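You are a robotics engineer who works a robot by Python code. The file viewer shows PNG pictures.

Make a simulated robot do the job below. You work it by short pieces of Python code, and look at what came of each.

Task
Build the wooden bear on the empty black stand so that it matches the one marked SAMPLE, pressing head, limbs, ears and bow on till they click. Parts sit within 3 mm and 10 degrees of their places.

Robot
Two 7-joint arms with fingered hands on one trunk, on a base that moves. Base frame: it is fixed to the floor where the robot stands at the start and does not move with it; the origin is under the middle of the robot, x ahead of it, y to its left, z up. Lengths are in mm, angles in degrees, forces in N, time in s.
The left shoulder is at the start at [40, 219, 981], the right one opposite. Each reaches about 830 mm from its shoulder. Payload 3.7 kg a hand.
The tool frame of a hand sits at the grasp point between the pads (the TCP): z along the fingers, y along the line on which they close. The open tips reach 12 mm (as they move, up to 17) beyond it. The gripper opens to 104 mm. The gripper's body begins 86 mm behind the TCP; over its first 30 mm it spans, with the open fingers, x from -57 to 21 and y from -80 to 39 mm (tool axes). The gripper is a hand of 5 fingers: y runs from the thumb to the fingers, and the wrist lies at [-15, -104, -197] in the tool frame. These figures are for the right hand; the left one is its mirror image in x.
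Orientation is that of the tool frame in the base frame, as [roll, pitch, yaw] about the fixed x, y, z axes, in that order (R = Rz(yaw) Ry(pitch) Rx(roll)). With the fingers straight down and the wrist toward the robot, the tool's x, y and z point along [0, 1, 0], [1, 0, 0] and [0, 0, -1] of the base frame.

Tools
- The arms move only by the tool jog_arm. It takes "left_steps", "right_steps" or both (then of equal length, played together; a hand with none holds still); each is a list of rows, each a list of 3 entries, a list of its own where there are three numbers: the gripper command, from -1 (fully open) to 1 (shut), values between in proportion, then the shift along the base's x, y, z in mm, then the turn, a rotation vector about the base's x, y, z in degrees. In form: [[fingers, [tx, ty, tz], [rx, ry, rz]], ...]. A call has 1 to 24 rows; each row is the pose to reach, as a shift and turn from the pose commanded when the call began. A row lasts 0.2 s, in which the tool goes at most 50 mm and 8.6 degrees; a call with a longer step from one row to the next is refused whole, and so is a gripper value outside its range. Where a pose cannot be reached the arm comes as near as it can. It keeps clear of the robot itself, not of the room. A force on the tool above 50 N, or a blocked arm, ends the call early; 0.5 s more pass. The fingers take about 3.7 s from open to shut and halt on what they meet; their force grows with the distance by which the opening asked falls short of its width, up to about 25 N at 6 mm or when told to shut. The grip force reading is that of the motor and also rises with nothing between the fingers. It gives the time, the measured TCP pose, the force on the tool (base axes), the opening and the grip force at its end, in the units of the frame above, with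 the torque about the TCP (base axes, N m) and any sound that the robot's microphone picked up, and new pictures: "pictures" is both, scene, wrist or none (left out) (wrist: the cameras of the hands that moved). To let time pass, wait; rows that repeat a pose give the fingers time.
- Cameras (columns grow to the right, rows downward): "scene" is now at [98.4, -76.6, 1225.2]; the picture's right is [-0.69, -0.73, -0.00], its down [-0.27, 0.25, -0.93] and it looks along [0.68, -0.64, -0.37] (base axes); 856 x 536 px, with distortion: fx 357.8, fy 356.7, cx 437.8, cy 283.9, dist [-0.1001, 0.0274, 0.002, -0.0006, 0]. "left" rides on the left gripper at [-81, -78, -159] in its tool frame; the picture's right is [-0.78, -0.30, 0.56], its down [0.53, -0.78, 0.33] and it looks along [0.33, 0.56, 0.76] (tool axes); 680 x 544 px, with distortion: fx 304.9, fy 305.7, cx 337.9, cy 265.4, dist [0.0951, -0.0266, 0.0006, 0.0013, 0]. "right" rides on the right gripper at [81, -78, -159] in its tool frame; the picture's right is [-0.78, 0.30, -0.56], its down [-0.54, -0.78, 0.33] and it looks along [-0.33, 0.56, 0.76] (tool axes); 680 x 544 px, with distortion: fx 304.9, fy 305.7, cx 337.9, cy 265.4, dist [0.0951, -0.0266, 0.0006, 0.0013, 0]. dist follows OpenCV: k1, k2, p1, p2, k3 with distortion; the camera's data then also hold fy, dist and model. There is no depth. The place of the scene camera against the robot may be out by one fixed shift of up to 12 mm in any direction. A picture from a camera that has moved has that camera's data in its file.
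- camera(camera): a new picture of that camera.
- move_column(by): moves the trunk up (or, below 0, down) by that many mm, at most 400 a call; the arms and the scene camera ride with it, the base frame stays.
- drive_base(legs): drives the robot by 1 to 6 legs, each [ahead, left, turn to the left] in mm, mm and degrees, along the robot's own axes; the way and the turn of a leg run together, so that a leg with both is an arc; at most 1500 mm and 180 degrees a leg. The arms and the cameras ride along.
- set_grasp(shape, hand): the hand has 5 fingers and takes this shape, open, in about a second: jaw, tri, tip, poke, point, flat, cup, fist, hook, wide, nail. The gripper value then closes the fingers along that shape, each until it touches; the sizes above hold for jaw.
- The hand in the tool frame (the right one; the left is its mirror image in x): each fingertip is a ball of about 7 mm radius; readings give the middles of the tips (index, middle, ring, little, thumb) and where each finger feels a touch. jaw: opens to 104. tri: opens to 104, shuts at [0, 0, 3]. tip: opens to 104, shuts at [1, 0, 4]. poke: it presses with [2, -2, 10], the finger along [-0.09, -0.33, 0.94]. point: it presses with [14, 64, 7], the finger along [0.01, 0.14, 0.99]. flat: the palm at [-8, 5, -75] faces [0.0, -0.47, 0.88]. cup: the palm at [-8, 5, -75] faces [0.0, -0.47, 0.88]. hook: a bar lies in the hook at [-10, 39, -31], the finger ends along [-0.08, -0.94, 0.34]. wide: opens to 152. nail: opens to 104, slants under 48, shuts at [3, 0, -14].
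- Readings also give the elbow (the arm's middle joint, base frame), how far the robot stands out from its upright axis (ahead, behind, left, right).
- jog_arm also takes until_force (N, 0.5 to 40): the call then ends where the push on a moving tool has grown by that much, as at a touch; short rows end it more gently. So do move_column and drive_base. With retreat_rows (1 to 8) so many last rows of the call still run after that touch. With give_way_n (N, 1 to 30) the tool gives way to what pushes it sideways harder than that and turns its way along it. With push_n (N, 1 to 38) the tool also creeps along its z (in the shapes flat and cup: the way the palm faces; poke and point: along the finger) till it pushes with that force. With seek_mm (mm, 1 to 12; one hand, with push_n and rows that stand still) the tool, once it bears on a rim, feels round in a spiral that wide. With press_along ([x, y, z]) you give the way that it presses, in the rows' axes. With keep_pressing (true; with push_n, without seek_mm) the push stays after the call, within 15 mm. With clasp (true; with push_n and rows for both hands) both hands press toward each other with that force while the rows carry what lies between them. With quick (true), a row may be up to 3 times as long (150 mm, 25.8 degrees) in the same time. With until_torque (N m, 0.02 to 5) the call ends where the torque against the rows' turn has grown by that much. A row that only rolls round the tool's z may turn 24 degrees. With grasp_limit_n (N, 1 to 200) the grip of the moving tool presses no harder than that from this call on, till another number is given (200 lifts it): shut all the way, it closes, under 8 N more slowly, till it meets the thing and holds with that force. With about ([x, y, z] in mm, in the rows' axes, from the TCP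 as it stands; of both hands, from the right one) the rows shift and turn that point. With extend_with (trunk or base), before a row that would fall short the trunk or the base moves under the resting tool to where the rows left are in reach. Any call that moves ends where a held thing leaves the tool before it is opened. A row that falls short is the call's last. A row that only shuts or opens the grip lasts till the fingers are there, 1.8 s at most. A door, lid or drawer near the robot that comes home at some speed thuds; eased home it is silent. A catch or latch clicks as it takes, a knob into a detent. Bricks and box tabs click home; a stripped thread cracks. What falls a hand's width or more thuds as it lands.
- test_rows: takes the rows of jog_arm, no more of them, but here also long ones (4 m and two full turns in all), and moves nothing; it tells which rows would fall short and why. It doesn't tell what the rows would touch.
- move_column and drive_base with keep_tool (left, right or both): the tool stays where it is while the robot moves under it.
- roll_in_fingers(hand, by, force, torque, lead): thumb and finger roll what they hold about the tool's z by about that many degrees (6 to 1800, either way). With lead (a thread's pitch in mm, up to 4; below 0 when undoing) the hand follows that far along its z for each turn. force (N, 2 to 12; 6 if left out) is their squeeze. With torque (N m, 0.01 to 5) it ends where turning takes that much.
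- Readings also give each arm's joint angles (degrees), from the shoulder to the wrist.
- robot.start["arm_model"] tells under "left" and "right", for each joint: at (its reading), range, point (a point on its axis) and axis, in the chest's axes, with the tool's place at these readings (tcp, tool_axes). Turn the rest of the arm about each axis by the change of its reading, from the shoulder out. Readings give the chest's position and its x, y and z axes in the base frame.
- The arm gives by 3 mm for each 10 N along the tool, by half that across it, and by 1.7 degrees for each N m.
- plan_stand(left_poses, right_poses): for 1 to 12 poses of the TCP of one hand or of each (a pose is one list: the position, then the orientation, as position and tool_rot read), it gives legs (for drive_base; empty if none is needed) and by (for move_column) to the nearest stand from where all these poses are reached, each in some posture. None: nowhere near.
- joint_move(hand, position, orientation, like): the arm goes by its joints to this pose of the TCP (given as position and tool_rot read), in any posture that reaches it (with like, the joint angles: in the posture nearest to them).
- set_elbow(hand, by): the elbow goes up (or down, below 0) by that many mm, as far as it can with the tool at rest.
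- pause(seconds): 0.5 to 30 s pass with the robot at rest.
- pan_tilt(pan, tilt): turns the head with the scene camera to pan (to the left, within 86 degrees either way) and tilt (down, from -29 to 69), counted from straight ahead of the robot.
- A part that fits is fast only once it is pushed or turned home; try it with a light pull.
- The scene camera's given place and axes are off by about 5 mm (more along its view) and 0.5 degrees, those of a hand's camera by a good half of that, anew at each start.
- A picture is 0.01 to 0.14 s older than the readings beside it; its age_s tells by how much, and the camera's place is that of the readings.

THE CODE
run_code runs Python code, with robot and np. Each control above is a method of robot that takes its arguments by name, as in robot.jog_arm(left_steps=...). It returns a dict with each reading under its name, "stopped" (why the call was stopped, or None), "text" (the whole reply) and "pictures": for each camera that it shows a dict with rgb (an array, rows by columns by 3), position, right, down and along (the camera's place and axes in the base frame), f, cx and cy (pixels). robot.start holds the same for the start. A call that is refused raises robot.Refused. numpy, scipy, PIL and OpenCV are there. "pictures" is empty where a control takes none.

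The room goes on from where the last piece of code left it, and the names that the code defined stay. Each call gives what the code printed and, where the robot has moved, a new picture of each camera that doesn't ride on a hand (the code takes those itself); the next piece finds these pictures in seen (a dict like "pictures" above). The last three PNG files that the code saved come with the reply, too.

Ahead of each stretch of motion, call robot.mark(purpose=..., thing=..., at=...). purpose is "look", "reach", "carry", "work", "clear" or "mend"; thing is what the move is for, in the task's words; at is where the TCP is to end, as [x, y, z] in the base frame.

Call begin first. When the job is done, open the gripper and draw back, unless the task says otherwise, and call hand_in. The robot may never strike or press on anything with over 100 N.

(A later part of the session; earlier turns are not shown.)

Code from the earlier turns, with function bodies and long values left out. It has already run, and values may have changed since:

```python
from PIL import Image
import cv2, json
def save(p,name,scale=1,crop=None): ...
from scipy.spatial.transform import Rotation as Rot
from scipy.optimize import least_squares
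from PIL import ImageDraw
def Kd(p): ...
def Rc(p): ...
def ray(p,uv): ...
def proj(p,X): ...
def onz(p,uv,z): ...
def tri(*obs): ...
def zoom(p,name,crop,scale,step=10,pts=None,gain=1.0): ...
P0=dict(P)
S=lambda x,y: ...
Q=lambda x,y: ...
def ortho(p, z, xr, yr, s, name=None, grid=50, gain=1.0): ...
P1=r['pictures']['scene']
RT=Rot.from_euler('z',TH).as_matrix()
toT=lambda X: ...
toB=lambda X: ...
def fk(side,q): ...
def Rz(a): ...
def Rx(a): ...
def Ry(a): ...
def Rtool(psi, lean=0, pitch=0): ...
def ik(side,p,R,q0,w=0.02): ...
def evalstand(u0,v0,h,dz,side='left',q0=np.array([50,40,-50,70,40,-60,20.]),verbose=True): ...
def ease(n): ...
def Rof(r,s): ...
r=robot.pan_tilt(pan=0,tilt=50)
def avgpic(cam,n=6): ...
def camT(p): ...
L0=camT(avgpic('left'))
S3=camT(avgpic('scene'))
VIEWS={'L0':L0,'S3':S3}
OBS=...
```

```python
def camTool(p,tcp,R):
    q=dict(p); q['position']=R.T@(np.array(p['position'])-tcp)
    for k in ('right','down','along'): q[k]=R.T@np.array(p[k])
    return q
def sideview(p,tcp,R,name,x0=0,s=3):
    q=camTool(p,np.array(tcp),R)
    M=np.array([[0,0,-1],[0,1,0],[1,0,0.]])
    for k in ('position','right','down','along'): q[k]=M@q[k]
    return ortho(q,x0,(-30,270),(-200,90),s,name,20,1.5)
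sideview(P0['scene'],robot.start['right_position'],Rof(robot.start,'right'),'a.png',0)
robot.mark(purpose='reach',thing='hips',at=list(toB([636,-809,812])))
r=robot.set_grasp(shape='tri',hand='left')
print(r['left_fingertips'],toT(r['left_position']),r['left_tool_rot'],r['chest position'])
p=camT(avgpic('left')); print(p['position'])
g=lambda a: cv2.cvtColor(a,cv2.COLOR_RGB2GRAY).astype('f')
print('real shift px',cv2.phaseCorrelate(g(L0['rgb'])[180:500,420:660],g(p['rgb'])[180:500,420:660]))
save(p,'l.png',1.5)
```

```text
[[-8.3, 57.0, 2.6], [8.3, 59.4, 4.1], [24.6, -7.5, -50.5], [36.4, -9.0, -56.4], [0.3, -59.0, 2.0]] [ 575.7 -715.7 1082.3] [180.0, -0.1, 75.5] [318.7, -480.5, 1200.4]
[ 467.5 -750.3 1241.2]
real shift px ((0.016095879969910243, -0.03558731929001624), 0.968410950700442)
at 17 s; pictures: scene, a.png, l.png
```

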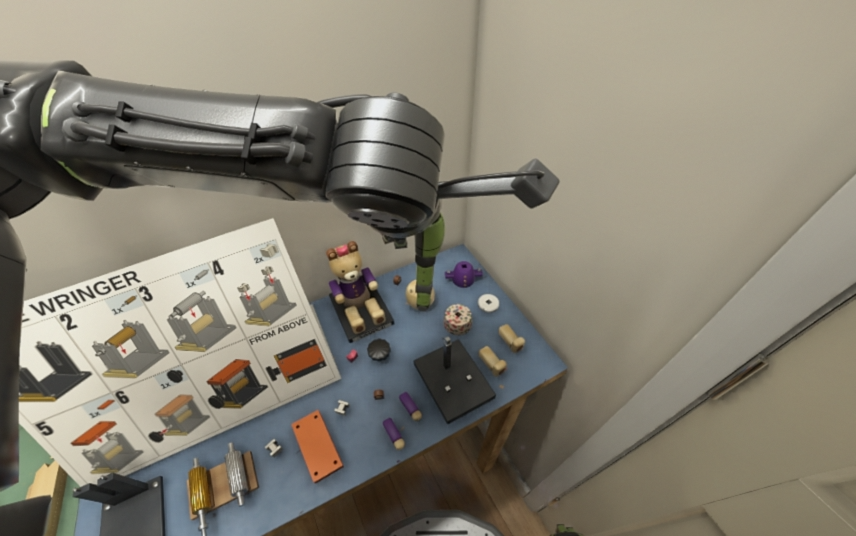

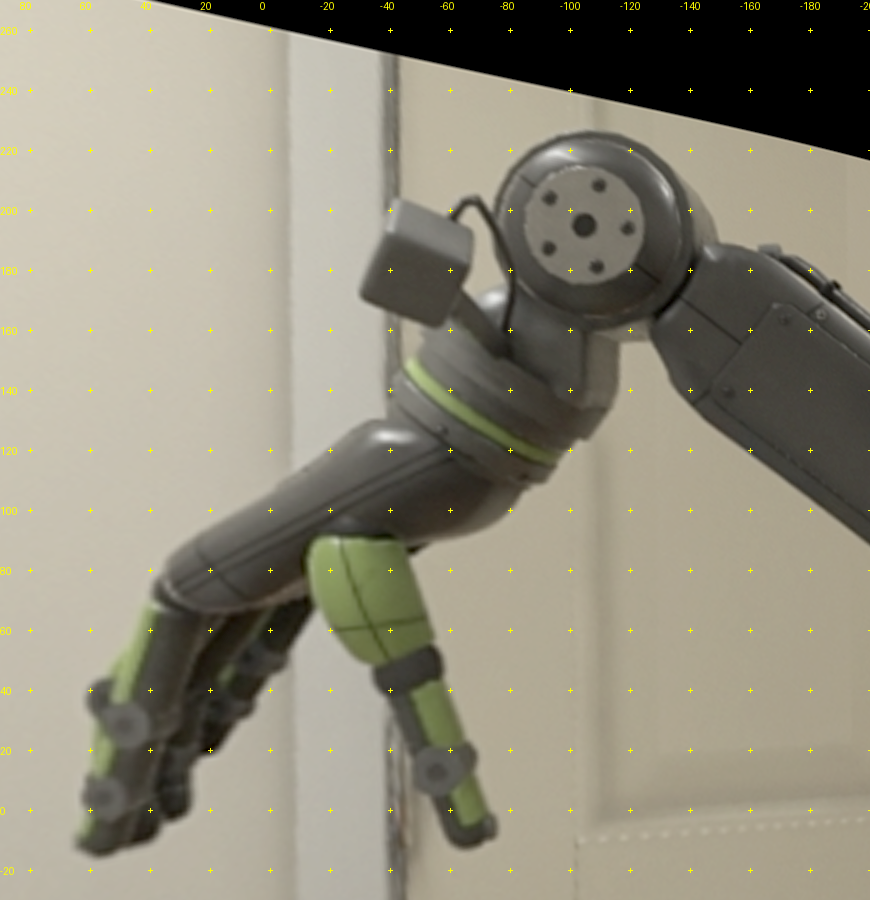

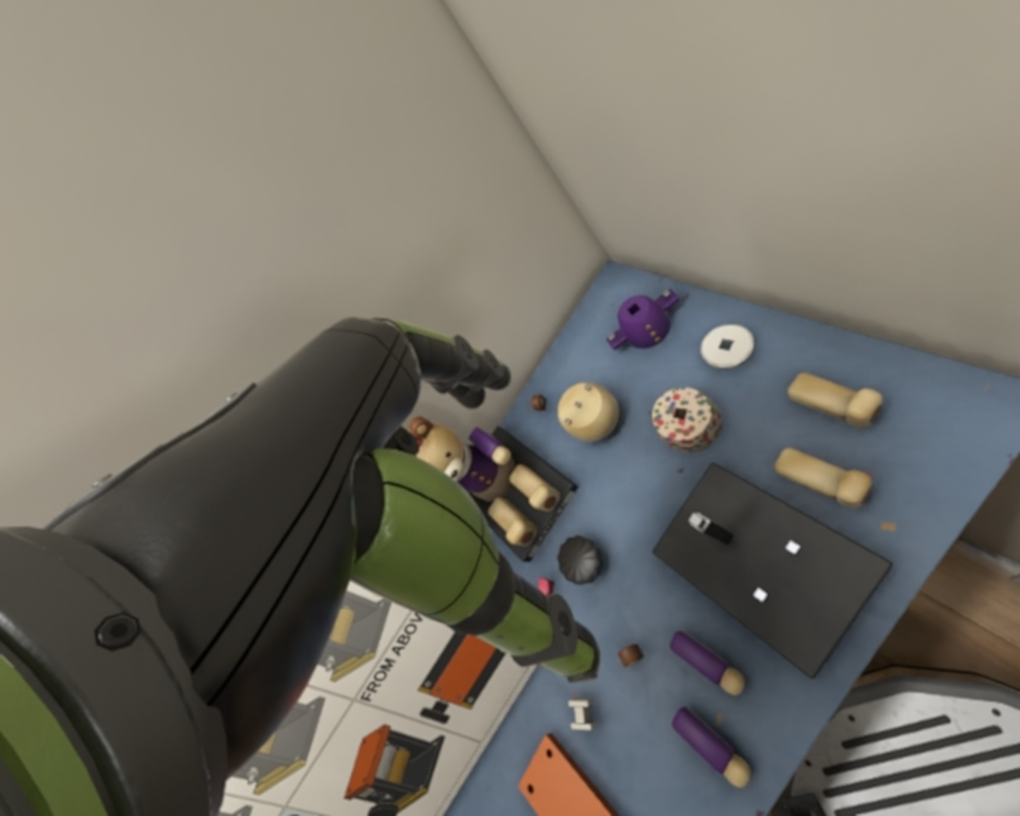

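```python
from scipy.spatial.transform import Slerp
from scipy.ndimage import gaussian_filter1d
CMD={'p':np.array([575.8,-716.5,1082.0]),'R':Rtool(-28.0),'g':-1.0}
LOG=[]
def gval(w): return float(np.clip(1-2*w/104.,-1,1))
def path(wps,step=35,rstep=7.5,n=None,rnd=12):
    # wps: list of (p,R); returns list of (p,R) with rounded corners and eased ends
    ps=[CMD['p']]+[np.array(w[0],float) for w in wps]; Rs=[CMD['R']]
    for w in wps: Rs.append(Rs[-1] if w[1] is None else w[1])
    L=[0]
    for i in range(len(wps)):
        L.append(L[-1]+max(np.linalg.norm(ps[i+1]-ps[i])/step,np.degrees(Rot.from_matrix(Rs[i+1]@Rs[i].T).magnitude())/rstep,1e-3))
    L=np.array(L); n=n or int(np.ceil(L[-1]+1))
    sl=Slerp(L,Rot.from_matrix(Rs)); ps=np.array(ps); out=[]
    at=lambda s: np.array([np.interp(s,L,ps[:,k]) for k in range(3)])
    for s in np.minimum(ease(n)*L[-1],L[-1]):
        h=min(rnd/step,s,L[-1]-s)
        out.append((np.mean([at(s+d) for d in np.linspace(-h,h,9)],0),sl(s).as_matrix()))
    return out
def rows(poses,g):
    gs=g if isinstance(g,(list,np.ndarray)) else [g]*len(poses)
    return [[float(gg),[float(x) for x in toB(p-CMD['p'])],[float(x) for x in toB(Rot.from_matrix(R@CMD['R'].T).as_rotvec(degrees=True))]] for (p,R),gg in zip(poses,gs)]
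def state(r,show=True):
    global LAST
    LAST=r; p=toT(r['left_position']); R=RT.T@Rof(r,'left')
    dr=Rot.from_matrix(R@CMD['R'].T).as_rotvec(degrees=True)
    if show:
        print('t',r['t'],'stopped:',r['stopped'],'| tcp',p,'d',p-CMD['p'],'drot',dr,'| F',toT(r['left_wrist_force']),'T',np.round(toT(r['left_wrist_torque'])*1000),'gap',r['left_finger_gap'],'grip',r['left_gripper_force'])
        print('   q',r['left_joint angles'],'elbow',toT(r['left_elbow']),'tips',r['left_fingertips'])
        for l in r['text'].split('\n'):
            k=l.split(':')[0]
            if k not in robot.start and not k.startswith('right') : print('   >',l)
    return p,R
def run(poses,w=None,g=None,**kw):
    if g is None: g=CMD['g'] if w is None else gval(w)
    r=robot.jog_arm(left_steps=rows(poses,g),**kw)
    CMD['p'],CMD['R']=np.array(poses[-1][0],float),poses[-1][1]; CMD['g']=g[-1] if isinstance(g,(list,np.ndarray)) else g
    p,R=state(r); LOG.append((dict(CMD),p,R,r['left_joint angles'],r['stopped']))
    if r['stopped'] or 'push_n' in kw or 'give_way_n' in kw:
        CMD['p']=p; print('   (commanded position re-read)')
    return r
def test(poses):
    t=robot.test_rows(left_steps=rows(poses,CMD['g']))['text']; print(t.split('\nleft fingertips')[0]); return t.startswith('every row is in reach')
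def snap(name,n=5):
    p=camT(avgpic('left',n)); p['tcp'],p['R']=state(LAST,False); p['cmd']=(CMD['p'].copy(),CMD['R'].copy()); p['tips']=np.array(LAST['left_fingertips']); VIEWS[name]=p; return p
ps=path([((634,-809,960),Rtool(-35)),((635,-809,885),Rtool(-35))])
if test(ps):
    r=run(ps,w=84); L1=snap('L1'); save(L1,'l.png',1.7)
```

```text
every row is in reach
t 19.6 stopped: None | tcp [ 635.1 -807.5  885.5] d [0.1 1.5 0.5] drot [ 0.2 -0.1  0.2] | F [-0.6  0.   0.3] T [41.  0. 30.] gap 85.1 grip 0.1
   q [87.6, 12.4, -108.9, 94.2, 46.4, -66.6, 90.8] elbow [ 637.7 -467.4 1180.5] tips [[-9.5, 49.1, 5.3], [9.0, 49.1, 4.4], [25.1, -7.8, -56.4], [37.8, -9.3, -62.1], [-0.3, -50.1, 3.3]]
   > left joints allow a turn about the tool's z of: [50.0, -100.0]
at 20 s; pictures: scene, l.png
```

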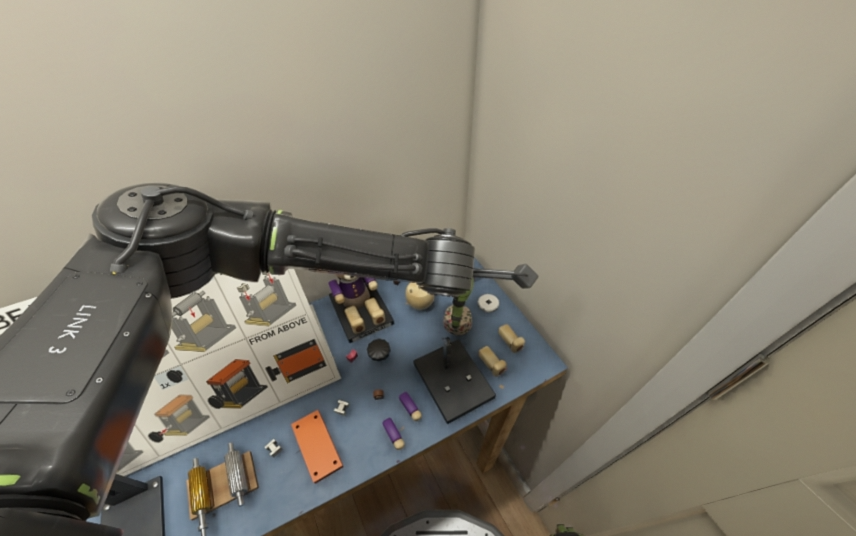

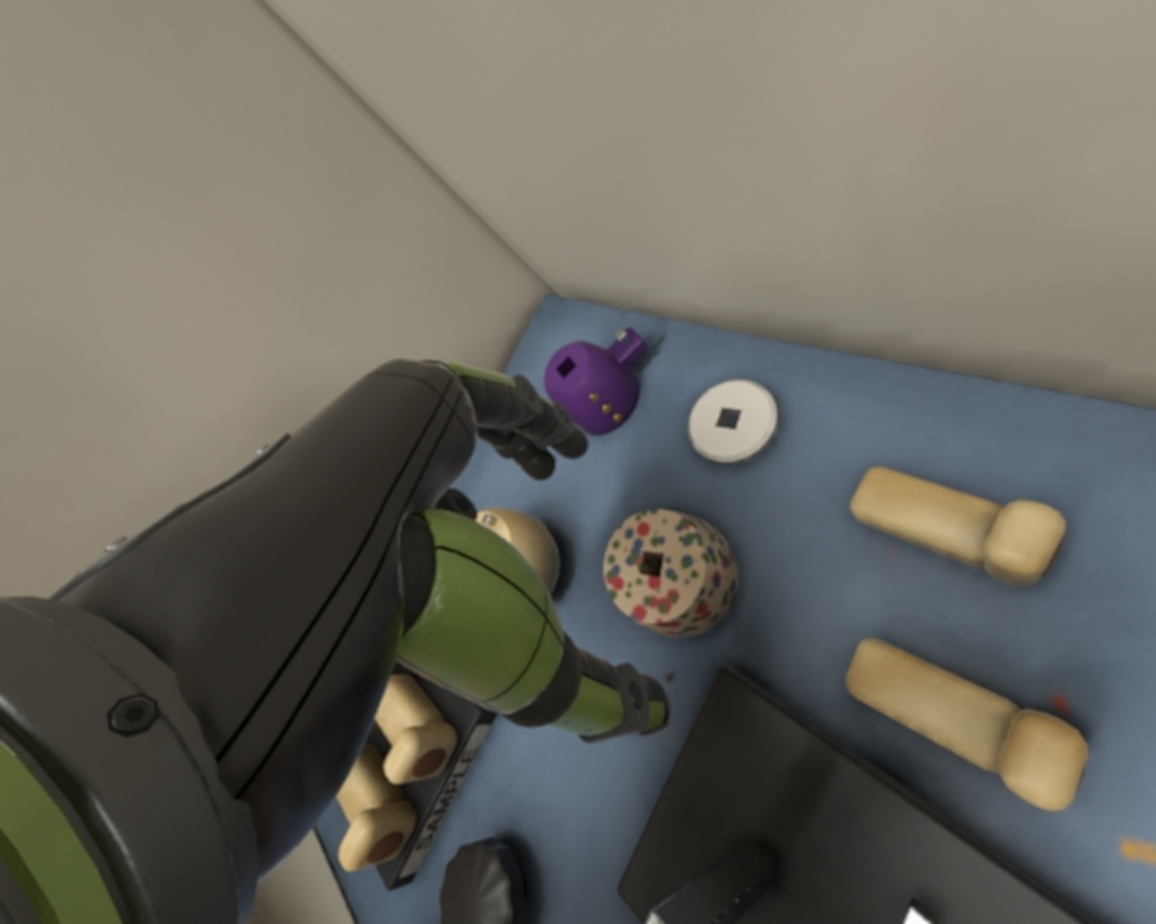

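```python
from scipy.special import erf
def patch(p,X,half=14,s=8):
    n=int(2*half*s); t=half-(np.arange(n)+.5)/s
    U,V=np.meshgrid(t,t,indexing='ij')
    uv=proj(p,np.stack([X[0]+U.ravel(),X[1]+V.ravel(),np.full(U.size,X[2])],1)).astype('f')
    return cv2.remap(p['rgb'],uv[:,0].reshape(n,n),uv[:,1].reshape(n,n),cv2.INTER_CUBIC),U,V
def fit_square(p,X,size,yaw=0,m=3,ch=None):
    X=np.array(X,float)
    for it in range(3):
        a,U,V=patch(p,X,size/2*1.42+m,4); gI=a.astype(float).mean(2) if ch is None else a[...,ch].astype(float)
        c,s_=np.cos(np.radians(yaw)),np.sin(np.radians(yaw))
        M=(abs(c*U+s_*V)<size/2+m)&(abs(-s_*U+c*V)<size/2+m); u,v,gI=U[M],V[M],gI[M]
        def f(x):
            c,s_=np.cos(np.radians(x[2])),np.sin(np.radians(x[2]))
            A=c*(u-x[0])+s_*(v-x[1]);B=-s_*(u-x[0])+c*(v-x[1]);h=x[3]/2
            q=(erf((A+h)/x[4])-erf((A-h)/x[4]))*(erf((B+h)/x[4])-erf((B-h)/x[4]))/4
            D=np.stack([q,1-q],1); return D@np.linalg.lstsq(D,gI,rcond=None)[0]-gI
        x=least_squares(f,[0,0,yaw,size,1.2],loss='soft_l1',f_scale=15).x
        X=X+[x[0],x[1],0];yaw=x[2];size=x[3]
    return X,yaw,size
def sq(X,yaw,a,b=None):
    b=b or a
    return np.array([np.array(X)+Rz(yaw)@[i*a/2,j*b/2,0] for i,j in((1,1),(1,-1),(-1,-1),(-1,1),(1,1))])
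def circ(X,r,n=48): return np.array([np.array(X)+[r*np.cos(t),r*np.sin(t),0] for t in np.linspace(0,2*np.pi,n)])
def montage(items,name,half=14,s=10,cols=4,gain=1.3):
    # items: (label,view,X,[polylines])
    n=int(2*half*s); im=Image.new('RGB',(cols*(n+4),((len(items)+cols-1)//cols)*(n+4)))
    for i,(lab,p,X,pl) in enumerate(items):
        a=patch(p,X,half,s)[0]; t=Image.fromarray((255*(a/255.)**(1/gain)).astype(np.uint8)); d=ImageDraw.Draw(t)
        for k in range(-int(half//5)*5,int(half)+1,5):
            for l in range(-int(half//5)*5,int(half)+1,5): d.point([n/2+k*s,n/2+l*s],fill=(255,255,0))
        d.line([n/2-4,n/2,n/2+4,n/2],fill=(255,0,0));d.line([n/2,n/2-4,n/2,n/2+4],fill=(255,0,0))
        for L in pl:
            W=np.array([onz(p,uv,X[2]) for uv in proj(p,L)])
            d.line([(n/2-(w[1]-X[1])*s,n/2-(w[0]-X[0])*s) for w in W],fill=(0,255,0))
        d.text((2,2),lab,fill=(255,255,0)); im.paste(t,((i%cols)*(n+4),(i//cols)*(n+4)))
    im.save(name)
E=lambda x,y:(x/1.7-.5,y/1.7-.5)
for k,uv in {'hips':E(651,564),'collar':E(728,418),'torso':E(566,367),'tpR':E(621,335),'sBR':E(724,667),'sBL':E(618,891),'spot':E(1140,851)}.items(): OBS[k]['L1']=uv
OBS['dot']={'L0':(453.2,313.3),'L1':E(670.5,677)}
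SZ={'hips':(10.5,17),'collar':(10.5,8),'torso':(10.5,-22),'tpR':(5,-22),'tpL':(5,-22),'dot':(3,0),'spot':(6,0),'pegL':(7,0),'pegR':(7,0)}
items=[]
for k in SZ:
    X=tri(*[(VIEWS[n],uv) for n,uv in OBS[k].items() if n!='S3' or 'L1' not in OBS[k]])[0]
    for n in OBS[k]:
        p=VIEWS[n]; Y,yaw,sz=fit_square(p,onz(p,OBS[k][n],X[2]),*SZ[k],m=2.5,ch=0 if k in('hips','spot') else (2 if k=='torso' else None))
        print(k,n,Y,round(yaw,1),round(sz,1),proj(p,Y)[0]-OBS[k][n]); items.append((k+' '+n,p,Y,[sq(Y,yaw,sz)]))
        if np.linalg.norm(proj(p,Y)[0]-OBS[k][n])<1.2: OBS[k][n]=tuple(proj(p,Y)[0])
montage(items,'a.png',half=10,cols=6)
```

```text
hips L0 [ 637.2 -809.8  826.4] 17.2 9.9 [-0.1  0. ]
hips S3 [ 629.2 -814.5  826.4] 15.9 9.8 [ 0.2 -0.1]
hips L1 [ 637.1 -809.9  826.4] 17.0 10.2 [0.4 0.4]
collar L0 [ 646.3 -889.7  807.1] 9.9 9.9 [-0.2  0.1]
collar S3 [ 638.1 -893.5  807.1] 9.9 9.6 [-0.   0.2]
collar L1 [ 646.5 -890.7  807.1] 9.5 10.2 [0.3 0.5]
torso L0 [ 731.3 -879.8  841.2] -22.6 9.7 [0.1 0.1]
torso S3 [ 722.4 -882.7  841.2] -21.0 9.5 [0.  0.1]
torso L1 [ 731.7 -880.6  841.2] -22.9 10.1 [0.1 0.5]
tpR L0 [ 782.4 -934.2  827.3] 29.3 109.2 [-24.8 -22.9]
tpR S3 [ 721.4 -925.6  827.3] 55.4 34.9 [ 1.9 -5.9]
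tpR L1 [ 734.2 -923.8  827.3] -115.4 41.9 [ -5.7 -13.2]
tpL L0 [ 782.5 -827.7  832.2] 5.7 432.1 [-25.5   1.7]
tpL S3 [ 769.2 -834.9  832.2] -87.4 83.5 [-14.8  -9.4]
dot L0 [ 619.1 -767.2  795.7] 41.9 -3.7 [0.2 0. ]
dot L1 [ 618.7 -766.6  795.7] 3.5 0.0 [-0.1  0.6]
spot L0 [ 480.9 -810.   798.5] 21.0 6.4 [0.2 0.1]
spot S3 [ 473.2 -815.6  798.5] 40.2 6.4 [0.3 0. ]
spot L1 [ 508.5 -819.7  798.5] 69.6 2.1 [-68.5 -60. ]
pegL L0 [ 515.7 -718.5  820. ] -0.1 6.8 [0. 0.]
pegL S3 [ 508.2 -724.8  820. ] 1.4 7.3 [-0.  -0.2]
pegR L0 [ 515.9 -761.   818.9] 0.4 6.9 [-0.1  0. ]
pegR S3 [ 509.1 -767.5  818.9] -0.9 7.0 [ 0.  -0.1]
at 20 s; pictures: a.png
```

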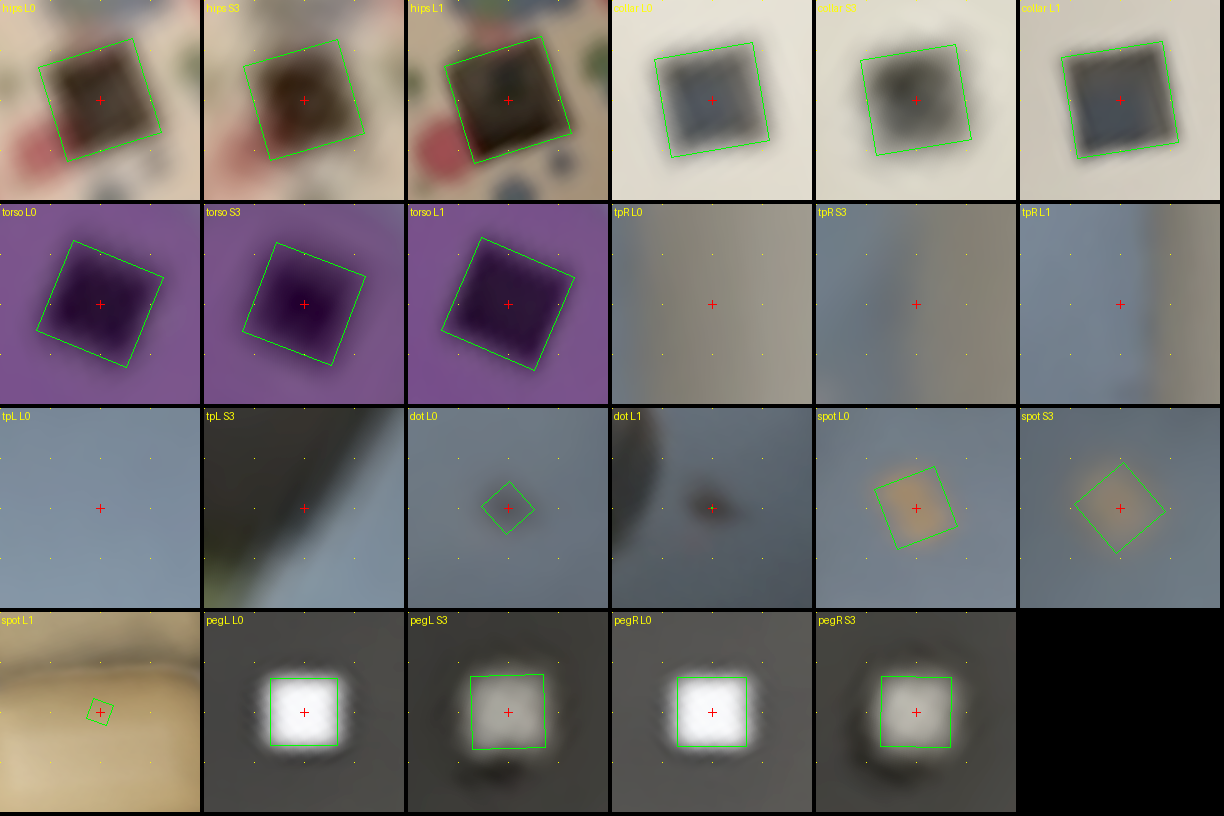

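```python
SAMEZ=[['spot','dot'],['sBL','sBR','sFR','sFL'],['pegL','pegR'],['tpL','tpR']]
SIG={'corner':2.0,'ear2':1.0,'hpL':0.7,'sBL':0.6,'sBR':0.6,'sFR':0.6,'sFL':0.6,'tpL':0.6,'tpR':0.6,'spot':0.6,'dot':0.4,'post':0.5}
ZFIX={}
def adj(p,dt,dr):
    # dt, dr in camera axes
    q=dict(p); M=Rc(p); q['position']=p['position']+M.T@dt
    M2=Rot.from_rotvec(np.radians(dr)).as_matrix().T@M
    q['right'],q['down'],q['along']=M2; return q
PT={}; ADJ={}; HE=np.zeros(6)
def BA(show=True):
    global HE
    ks=[k for k in OBS if len(OBS[k])>=2]; vs=sorted({n for k in ks for n in OBS[k]})
    X0=np.array([PT[k] if k in PT else tri(*[(VIEWS[n],uv) for n,uv in OBS[k].items()])[0] for k in ks])
    idx={n:[i for i,k in enumerate(ks) if n in OBS[k]] for n in vs}
    uv={n:np.array([OBS[ks[i]][n] for i in idx[n]]) for n in vs}; sg={n:np.array([SIG.get(ks[i],0.25) for i in idx[n]])[:,None] for n in vs}
    def cams(x):
        return {n:adj(VIEWS[n],*((x[6+6*j:12+6*j]+(x[:6] if n[0]=='L' else 0)).reshape(2,3))) for j,n in enumerate(vs)}
    def f(x):
        X=x[6+6*len(vs):].reshape(-1,3); C=cams(x); res=[x[:3]/2.5,x[3:6]/0.3]
        for j,n in enumerate(vs):
            d=x[6+6*j:12+6*j]; res+=[d[:3]/(0.8 if n[0]=='L' else 9),d[3:]/(0.13 if n[0]=='L' else 0.5)]
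            res.append(((proj(C[n],X[idx[n]])-uv[n])/sg[n]).ravel())
        for G in SAMEZ:
            z=[X[ks.index(k),2] for k in G if k in ks]; res.append(np.diff(z)/0.15)
        for k,(z,s) in ZFIX.items():
            if k in ks: res.append([(X[ks.index(k),2]-z)/s])
        return np.concatenate(res)
    s=least_squares(f,np.r_[np.zeros(6+6*len(vs)),X0.ravel()],loss='soft_l1',f_scale=2,max_nfev=25)
    x=s.x; HE=x[:6]; ADJ.update(cams(x)); X=x[6+6*len(vs):].reshape(-1,3)
    sd=np.sqrt(np.diag(np.linalg.pinv(s.jac.T@s.jac)))
    print('HE',HE.round(2).tolist(),'sd',sd[:6].round(2).tolist(),'cost',round(s.cost,1))
    for i,k in enumerate(ks):
        PT[k]=X[i]
        if show is True or (show and k in show): print('%7s'%k,X[i],'sd',sd[6+6*len(vs):].reshape(-1,3)[i],{n:round(float(np.linalg.norm(proj(ADJ[n],X[i])[0]-OBS[k][n])),1) for n in OBS[k]})
BA()
H=PT['hips']; zt=PT['dot'][2]
montage([('hips '+n,ADJ[n],H,[circ(H,25),circ([H[0],H[1],(H[2]+zt)/2],28)]) for n in('L0','L1','S3')],'a.png',half=42,s=5,cols=3)
zoom(P1,'b.png',(160,10,310,80),9)
```

```text
HE [0.41, 0.01, -0.15, -0.02, 0.16, -0.12] sd [2.42, 2.4, 2.42, 0.24, 0.24, 0.26] cost 5.5
   pegL [ 513.5 -720.5  823.9] sd [2.8 2.8 3.8] {'L0': 0.0, 'S3': 0.1}
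   pegR [ 513.7 -762.6  823.9] sd [2.8 2.8 3.8] {'L0': 0.0, 'S3': 0.1}
   post [ 554.8 -742.1  906.4] sd [2.9 2.7 4.4] {'L0': 0.1, 'S3': 0.1}
   hips [ 634.2 -810.7  829.9] sd [3.  2.8 3.4] {'L0': 0.0, 'S3': 0.1, 'L1': 0.0}
 collar [ 643.8 -890.3  809.7] sd [3.3 3.1 4.4] {'L0': 0.1, 'S3': 0.1, 'L1': 0.1}
  torso [ 729.  -880.5  842.5] sd [3.5 3.  3.6] {'L0': 0.0, 'S3': 0.1, 'L1': 0.0}
    tpL [ 742.3 -849.8  828.1] sd [4.3 3.3 5. ] {'L0': 0.3, 'S3': 0.4}
    tpR [ 716.8 -911.8  828.1] sd [4.3 3.4 4.9] {'L0': 0.0, 'S3': 0.6, 'L1': 0.2}
    sBL [ 592.9 -693.9  814.3] sd [3.  3.  3.5] {'L0': 0.6, 'S3': 0.3, 'L1': 0.2}
    sBR [ 593.  -788.8  814.3] sd [2.9 2.8 3.5] {'L0': 0.5, 'S3': 0.7, 'L1': 0.6}
    sFR [ 467.  -788.8  814.3] sd [2.8 2.9 3.5] {'L0': 0.3, 'S3': 0.6}
    sFL [ 466.3 -694.6  814.3] sd [2.9 2.9 3.5] {'L0': 0.1, 'S3': 0.2}
   spot [ 479.4 -811.6  800.1] sd [2.8 2.8 3.4] {'L0': 0.1, 'S3': 0.3, 'L1': 0.1}
 corner [ 829.7 -941.5  795.2] sd [36.3 20.9 43.2] {'L0': 0.5, 'S3': 0.6}
   ear2 [ 790.1 -748.4  808.4] sd [ 8.9  3.5 11. ] {'L0': 0.0, 'S3': 0.0}
    hpL [ 712.4 -749.5  854.7] sd [5.2 3.1 6.8] {'L0': 0.1, 'S3': 0.2}
    dot [ 615.8 -768.4  800.1] sd [3.  2.9 3.4] {'L0': 0.2, 'L1': 0.1}
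at 20 s; pictures: a.png, b.png
```

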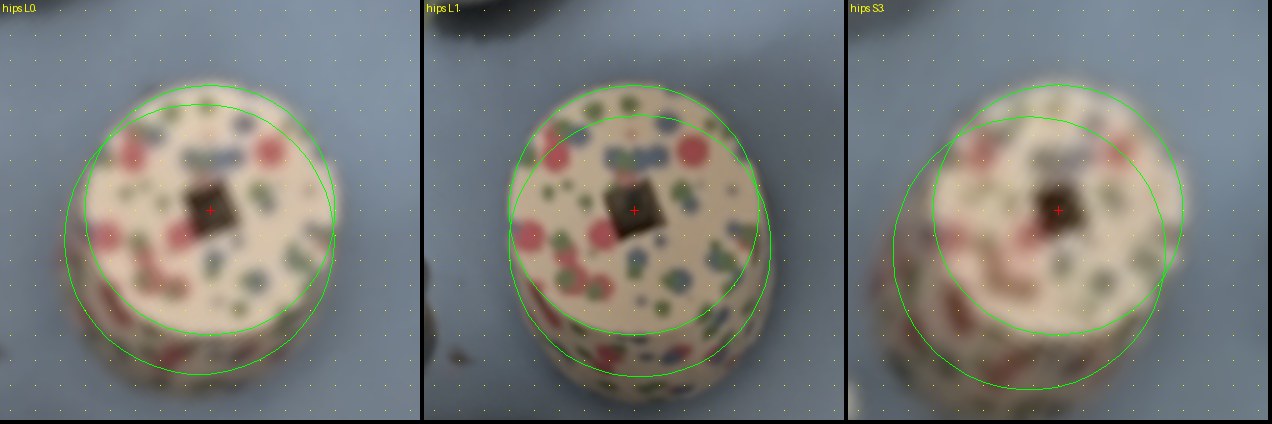

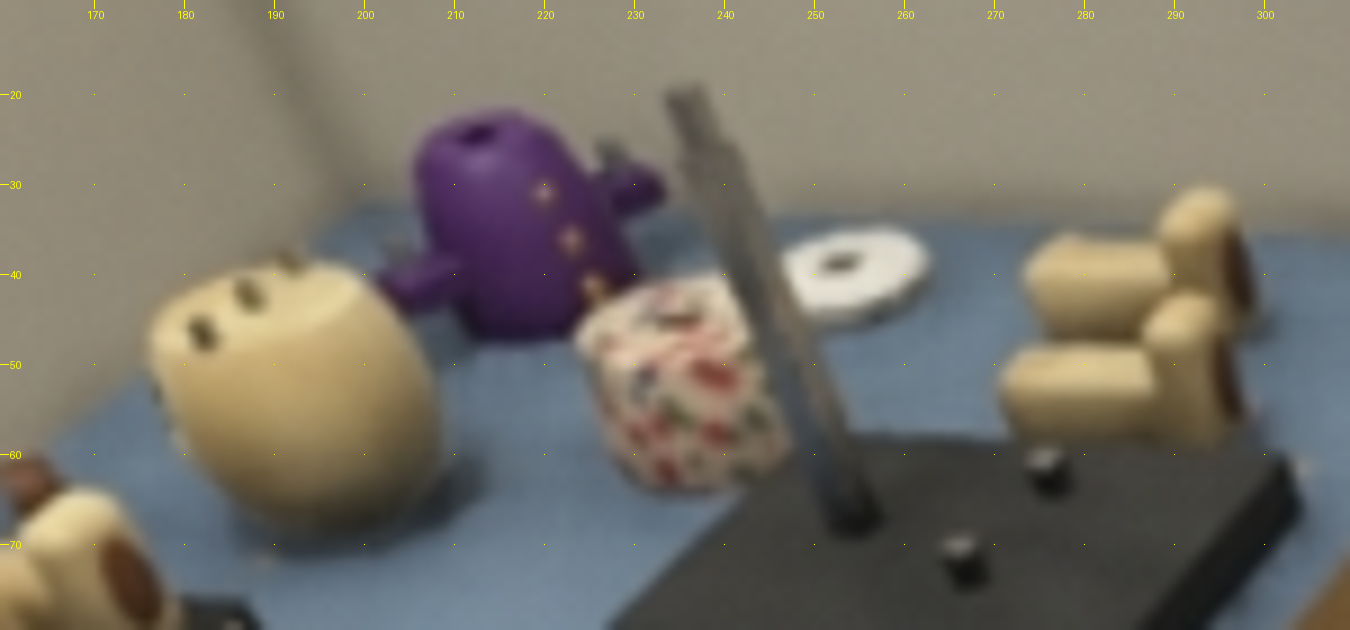

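```python
def ball(p,X,r,n=40):
    v=X-p['position'];v/=np.linalg.norm(v);a=np.cross(v,[0,0.3,1.]);a/=np.linalg.norm(a);b=np.cross(v,a)
    return np.array([X+r*(np.cos(t)*a+np.sin(t)*b) for t in np.linspace(0,2*np.pi,n)])
def tipsW(p): return p['tcp']+p['tips']@p['R'].T
def tippts(p): return np.vstack([ball(p,X,7) for X in tipsW(p)[[0,1,4]]])
zoom(L1,'a.png',(280,215,420,450),5,pts=tippts(L1),gain=1.6)
L0['tips']=np.array(robot.start['left_fingertips'])
zoom(L0,'b.png',(280,215,420,460),5,pts=tippts(L0),gain=1.6)
```

```text
at 20 s; pictures: a.png, b.png
```

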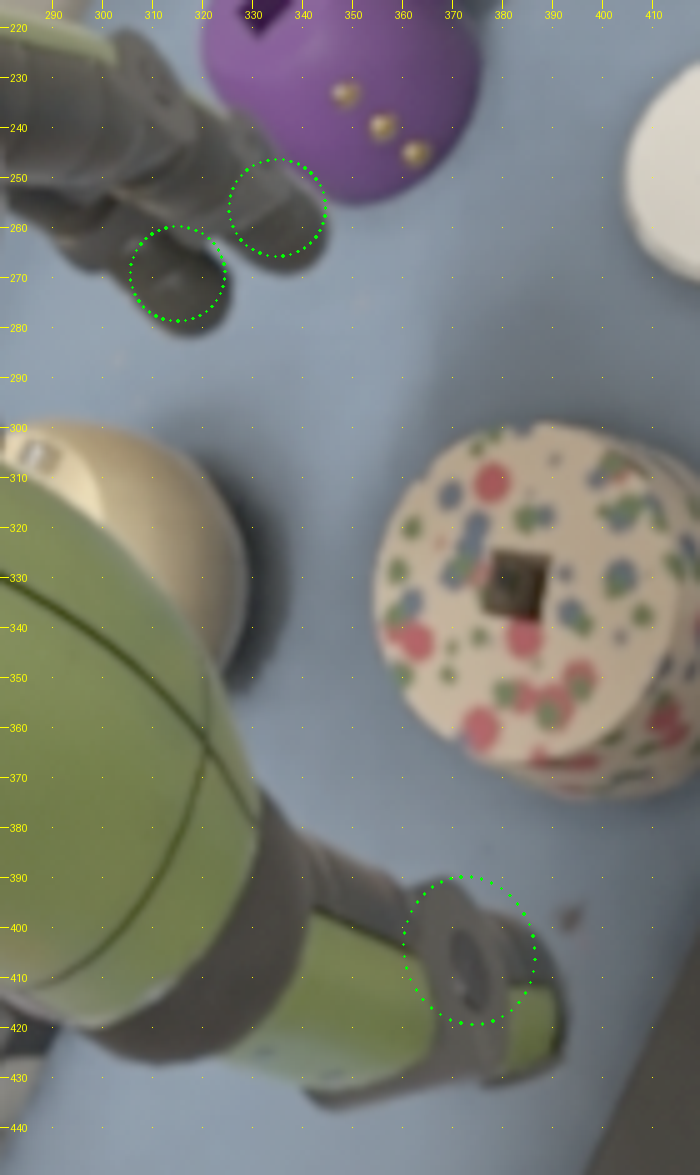

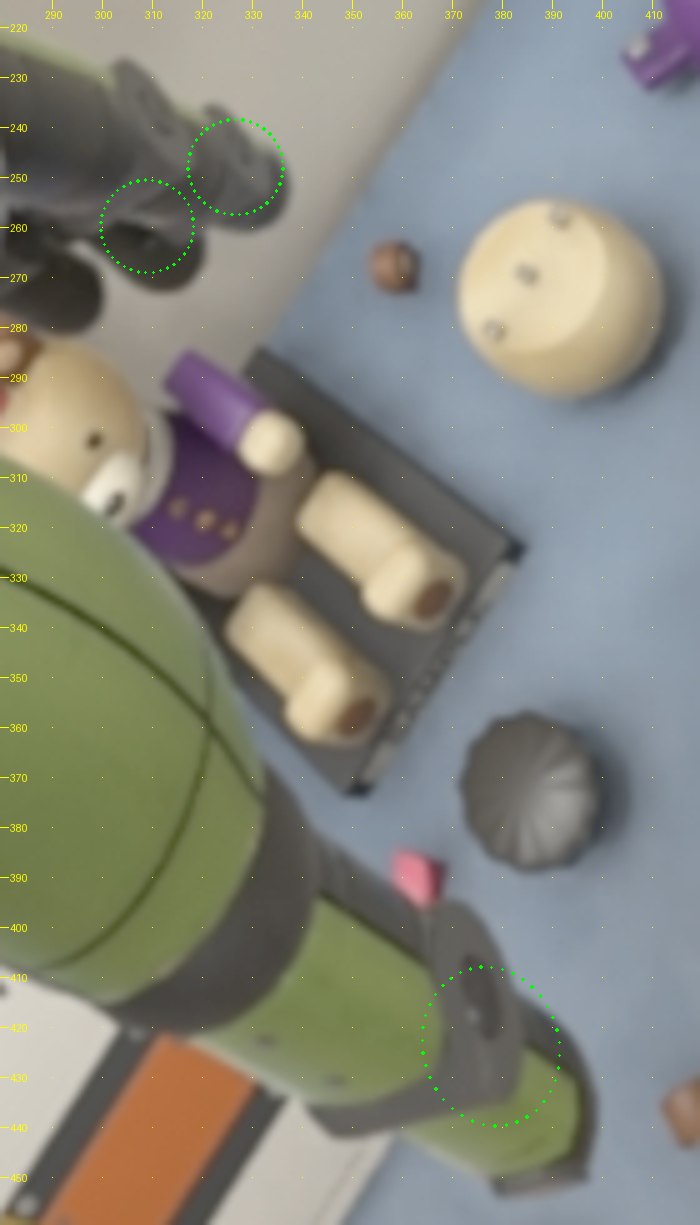

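```python
robot.mark(purpose='reach',thing='hips',at=list(toB([635,-812,824])))
r=run(path([((635,-812,824),None)],step=25),w=72)
L2=snap('L2')
Y,yaw,sz=fit_square(L2,PT['hips'],10.2,17,m=2.5,ch=0); print(Y,yaw,sz)
if not r['stopped'] and np.linalg.norm(r['left_wrist_force'])<2.5 and np.linalg.norm(Y[:2]-L2['tcp'][:2])<4:
    r=run([(CMD['p'],CMD['R'])],g=1,grasp_limit_n=14)
    L3=snap('L3')
    print(fit_square(L3,PT['hips'],10.2,17,m=2.5,ch=0))
    zoom(L3,'b.png',(260,210,440,420),5,pts=tippts(L3),gain=1.4)
save(L2,'l.png',1.7)
```

```text
t 20.9 stopped: None | tcp [ 633.5 -813.2  827.7] d [-1.5 -1.2  3.7] drot [0.1 0.  0.2] | F [ 2.5 -0.5  7. ] T [151. 242. -20.] gap 68.2 grip 0.0
   q [81.2, 9.7, -111.9, 87.6, 40.7, -62.3, 92.7] elbow [ 628.1 -482.  1144.9] tips [[-8.2, 42.4, 4.8], [9.1, 43.5, 4.5], [24.7, -6.9, -55.7], [35.1, -7.9, -61.9], [0.3, -39.6, 2.0]]
   > left_touch: [-, -, -, -, [-2.1, -45.7, 10.4]]
   > left joints allow a turn about the tool's z of: [50.0, -90.0]
[ 633.4 -809.8  829.9] 16.826016086779426 10.129810798857104
at 21 s; pictures: scene, l.png
```

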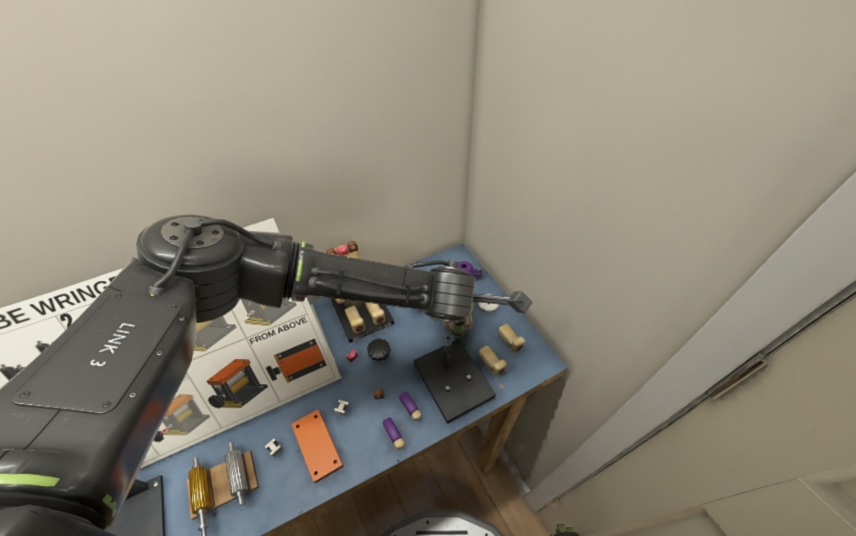

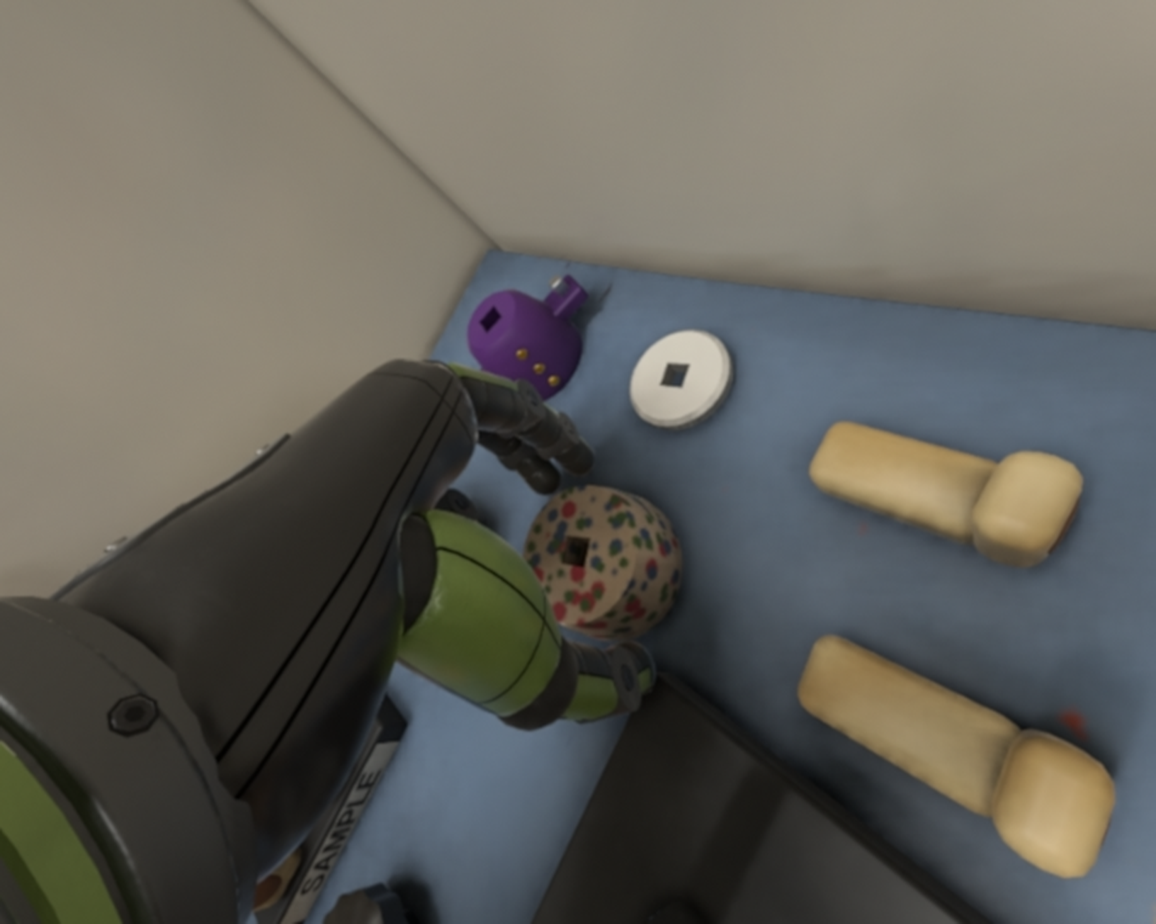

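```python
r=run([(np.array([635.5,-811.5,826]),CMD['R'])]*2,g=1,grasp_limit_n=14)
L3=snap('L3')
print(fit_square(L3,PT['hips'],10.2,17,m=2.5,ch=0))
zoom(L3,'b.png',(260,210,440,420),5,pts=tippts(L3),gain=1.4)
```

```text
t 21.8 stopped: None | tcp [ 634.9 -811.2  826.5] d [-0.6  0.3  0.5] drot [ 0.3 -0.1  0.1] | F [ 0.5 -0.3  0.4] T [-29.   7.  20.] gap 52.5 grip 0.0
   q [81.1, 9.8, -111.9, 87.8, 40.6, -62.4, 92.7] elbow [ 628.2 -480.5 1141.1] tips [[-9.0, 32.6, 3.7], [8.6, 30.6, 3.7], [24.7, -6.9, -55.7], [36.9, -8.7, -62.0], [-0.6, -35.2, 2.8]]
   > left_touch: [-, [6.8, 25.3, 4.4], -, -, -]
   > left joints allow a turn about the tool's z of: [40.0, -90.0]
(array([ 645.1, -864.6,  829.9]), np.float64(11.495056744541586), np.float64(71.5988716520125))
at 22 s; pictures: scene, b.png
```

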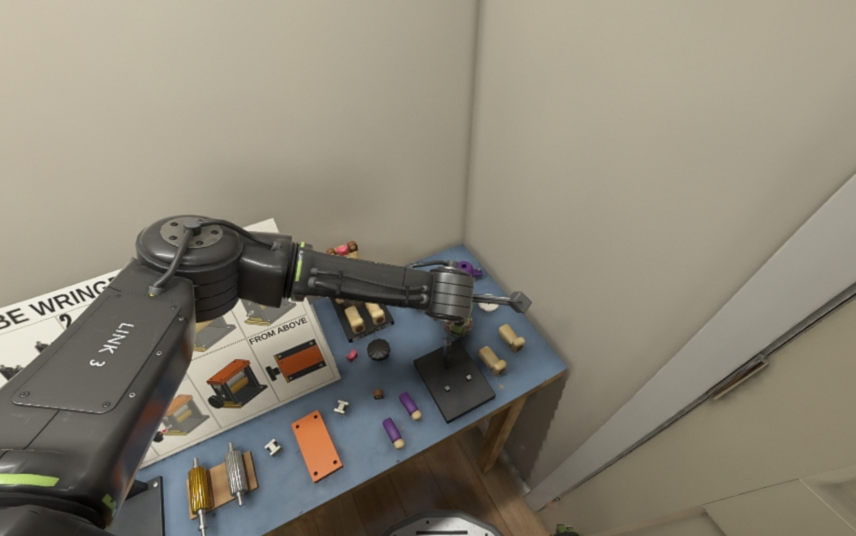

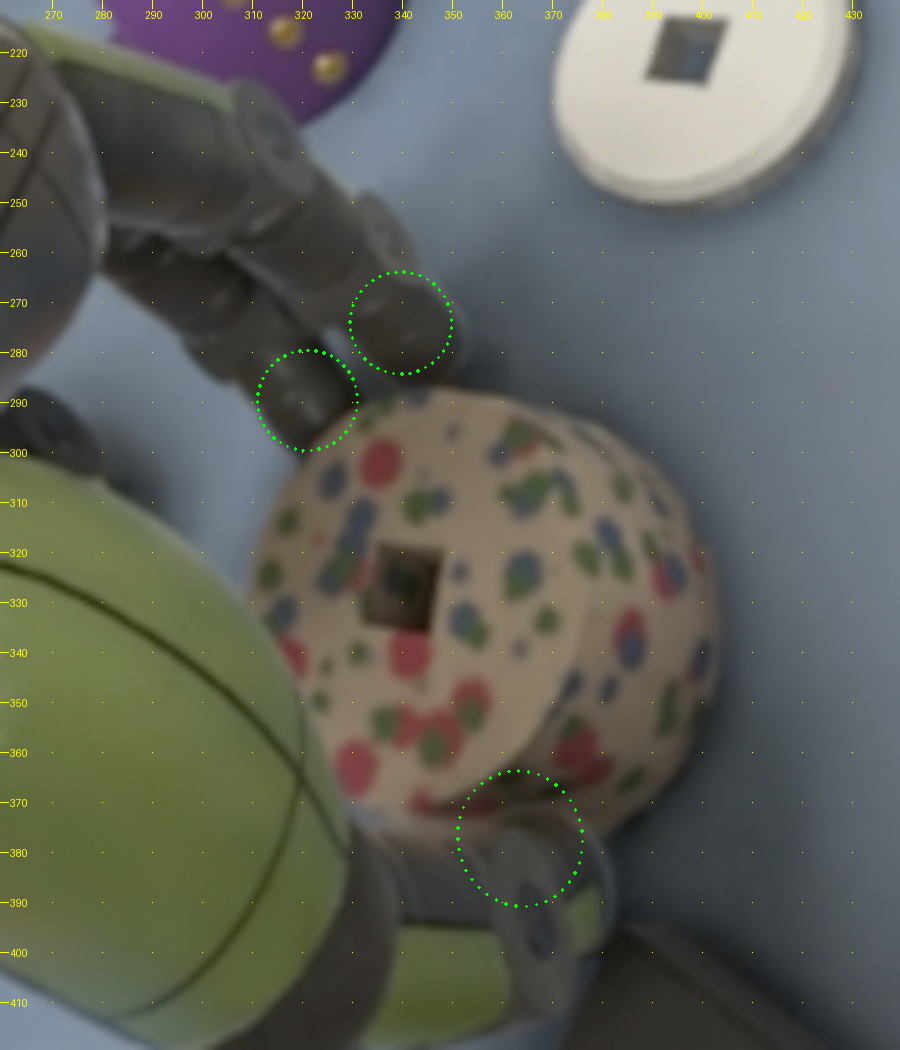

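```python
def snap(name,n=5,show=False):
    rs=[robot.camera(camera='left') for _ in range(n)]
    p=dict(rs[-1]['pictures']['left']); p['rgb']=np.mean([q['pictures']['left']['rgb'].astype(float) for q in rs],0).round().astype(np.uint8); p=camT(p)
    r=rs[-1] if 'left_position' in rs[-1] else LAST
    p['tcp'],p['R']=state(r,show); p['cmd']=(CMD['p'].copy(),CMD['R'].copy()); p['tips']=np.array(r['left_fingertips']); VIEWS[name]=p
    if 'left_wrist_force' in rs[-1]: p['F']=toT(np.mean([q['left_wrist_force'] for q in rs],0))
    return p
L3=snap('L3',show=True); print(L3.get('F'))
zoom(L3,'b.png',(260,210,440,420),5,pts=tippts(L3),gain=1.4)
```

```text
t 21.8 stopped: None | tcp [ 634.9 -811.2  826.5] d [-0.6  0.3  0.5] drot [ 0.3 -0.1  0.1] | F [ 0.5 -0.3  0.4] T [-29.   7.  20.] gap 52.5 grip 0.0
   q [81.1, 9.8, -111.9, 87.8, 40.6, -62.4, 92.7] elbow [ 628.2 -480.5 1141.1] tips [[-9.0, 32.6, 3.7], [8.6, 30.6, 3.7], [24.7, -6.9, -55.7], [36.9, -8.7, -62.0], [-0.6, -35.2, 2.8]]
   > left_touch: [-, [6.8, 25.3, 4.4], -, -, -]
   > left joints allow a turn about the tool's z of: [40.0, -90.0]
None
at 22 s; pictures: b.png
```

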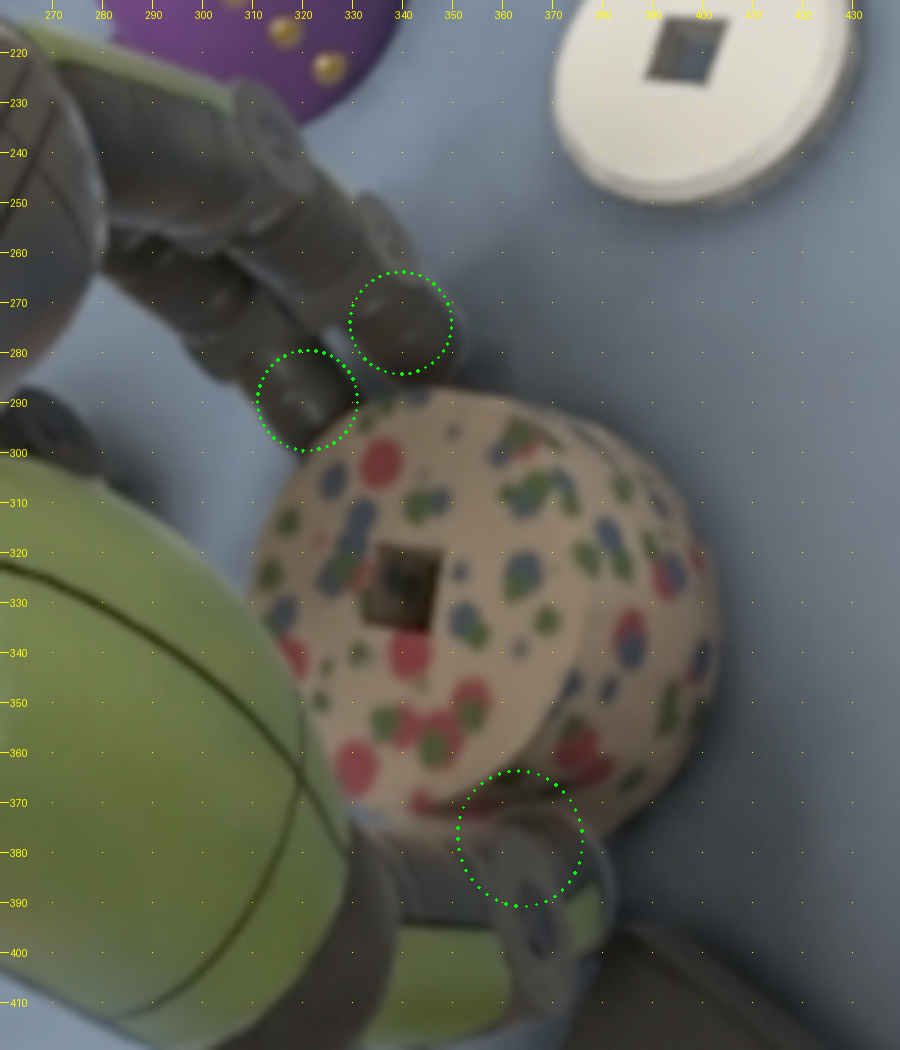

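```python
r=run([(CMD['p'],CMD['R'])],g=1)
L4=snap('L4')
zoom(L4,'b.png',(260,210,440,420),5,pts=tippts(L4),gain=1.4)
```

```text
t 22.5 stopped: None | tcp [ 635.2 -810.9  826.2] d [-0.3  0.6  0.2] drot [ 0.2 -0.   0. ] | F [0.2 0.5 1.6] T [ 48.  30. -10.] gap 45.7 grip 13.9
   q [81.1, 9.9, -112.0, 87.9, 40.3, -62.5, 92.9] elbow [ 628.2 -480.5 1141.1] tips [[-8.3, 29.1, 4.2], [9.0, 28.6, 4.7], [25.0, -7.1, -56.7], [36.2, -7.7, -64.1], [0.0, -33.3, 2.7]]
   > left_mean force: [-0.06, 0.32, 0.73]
   > left_touch: [[-6.4, 24.2, 5.0], [6.7, 25.7, 4.6], -, -, [-0.4, -27.2, 4.0]]
   > left joints allow a turn about the tool's z of: [40.0, -90.0]
at 22 s; pictures: scene, b.png
```

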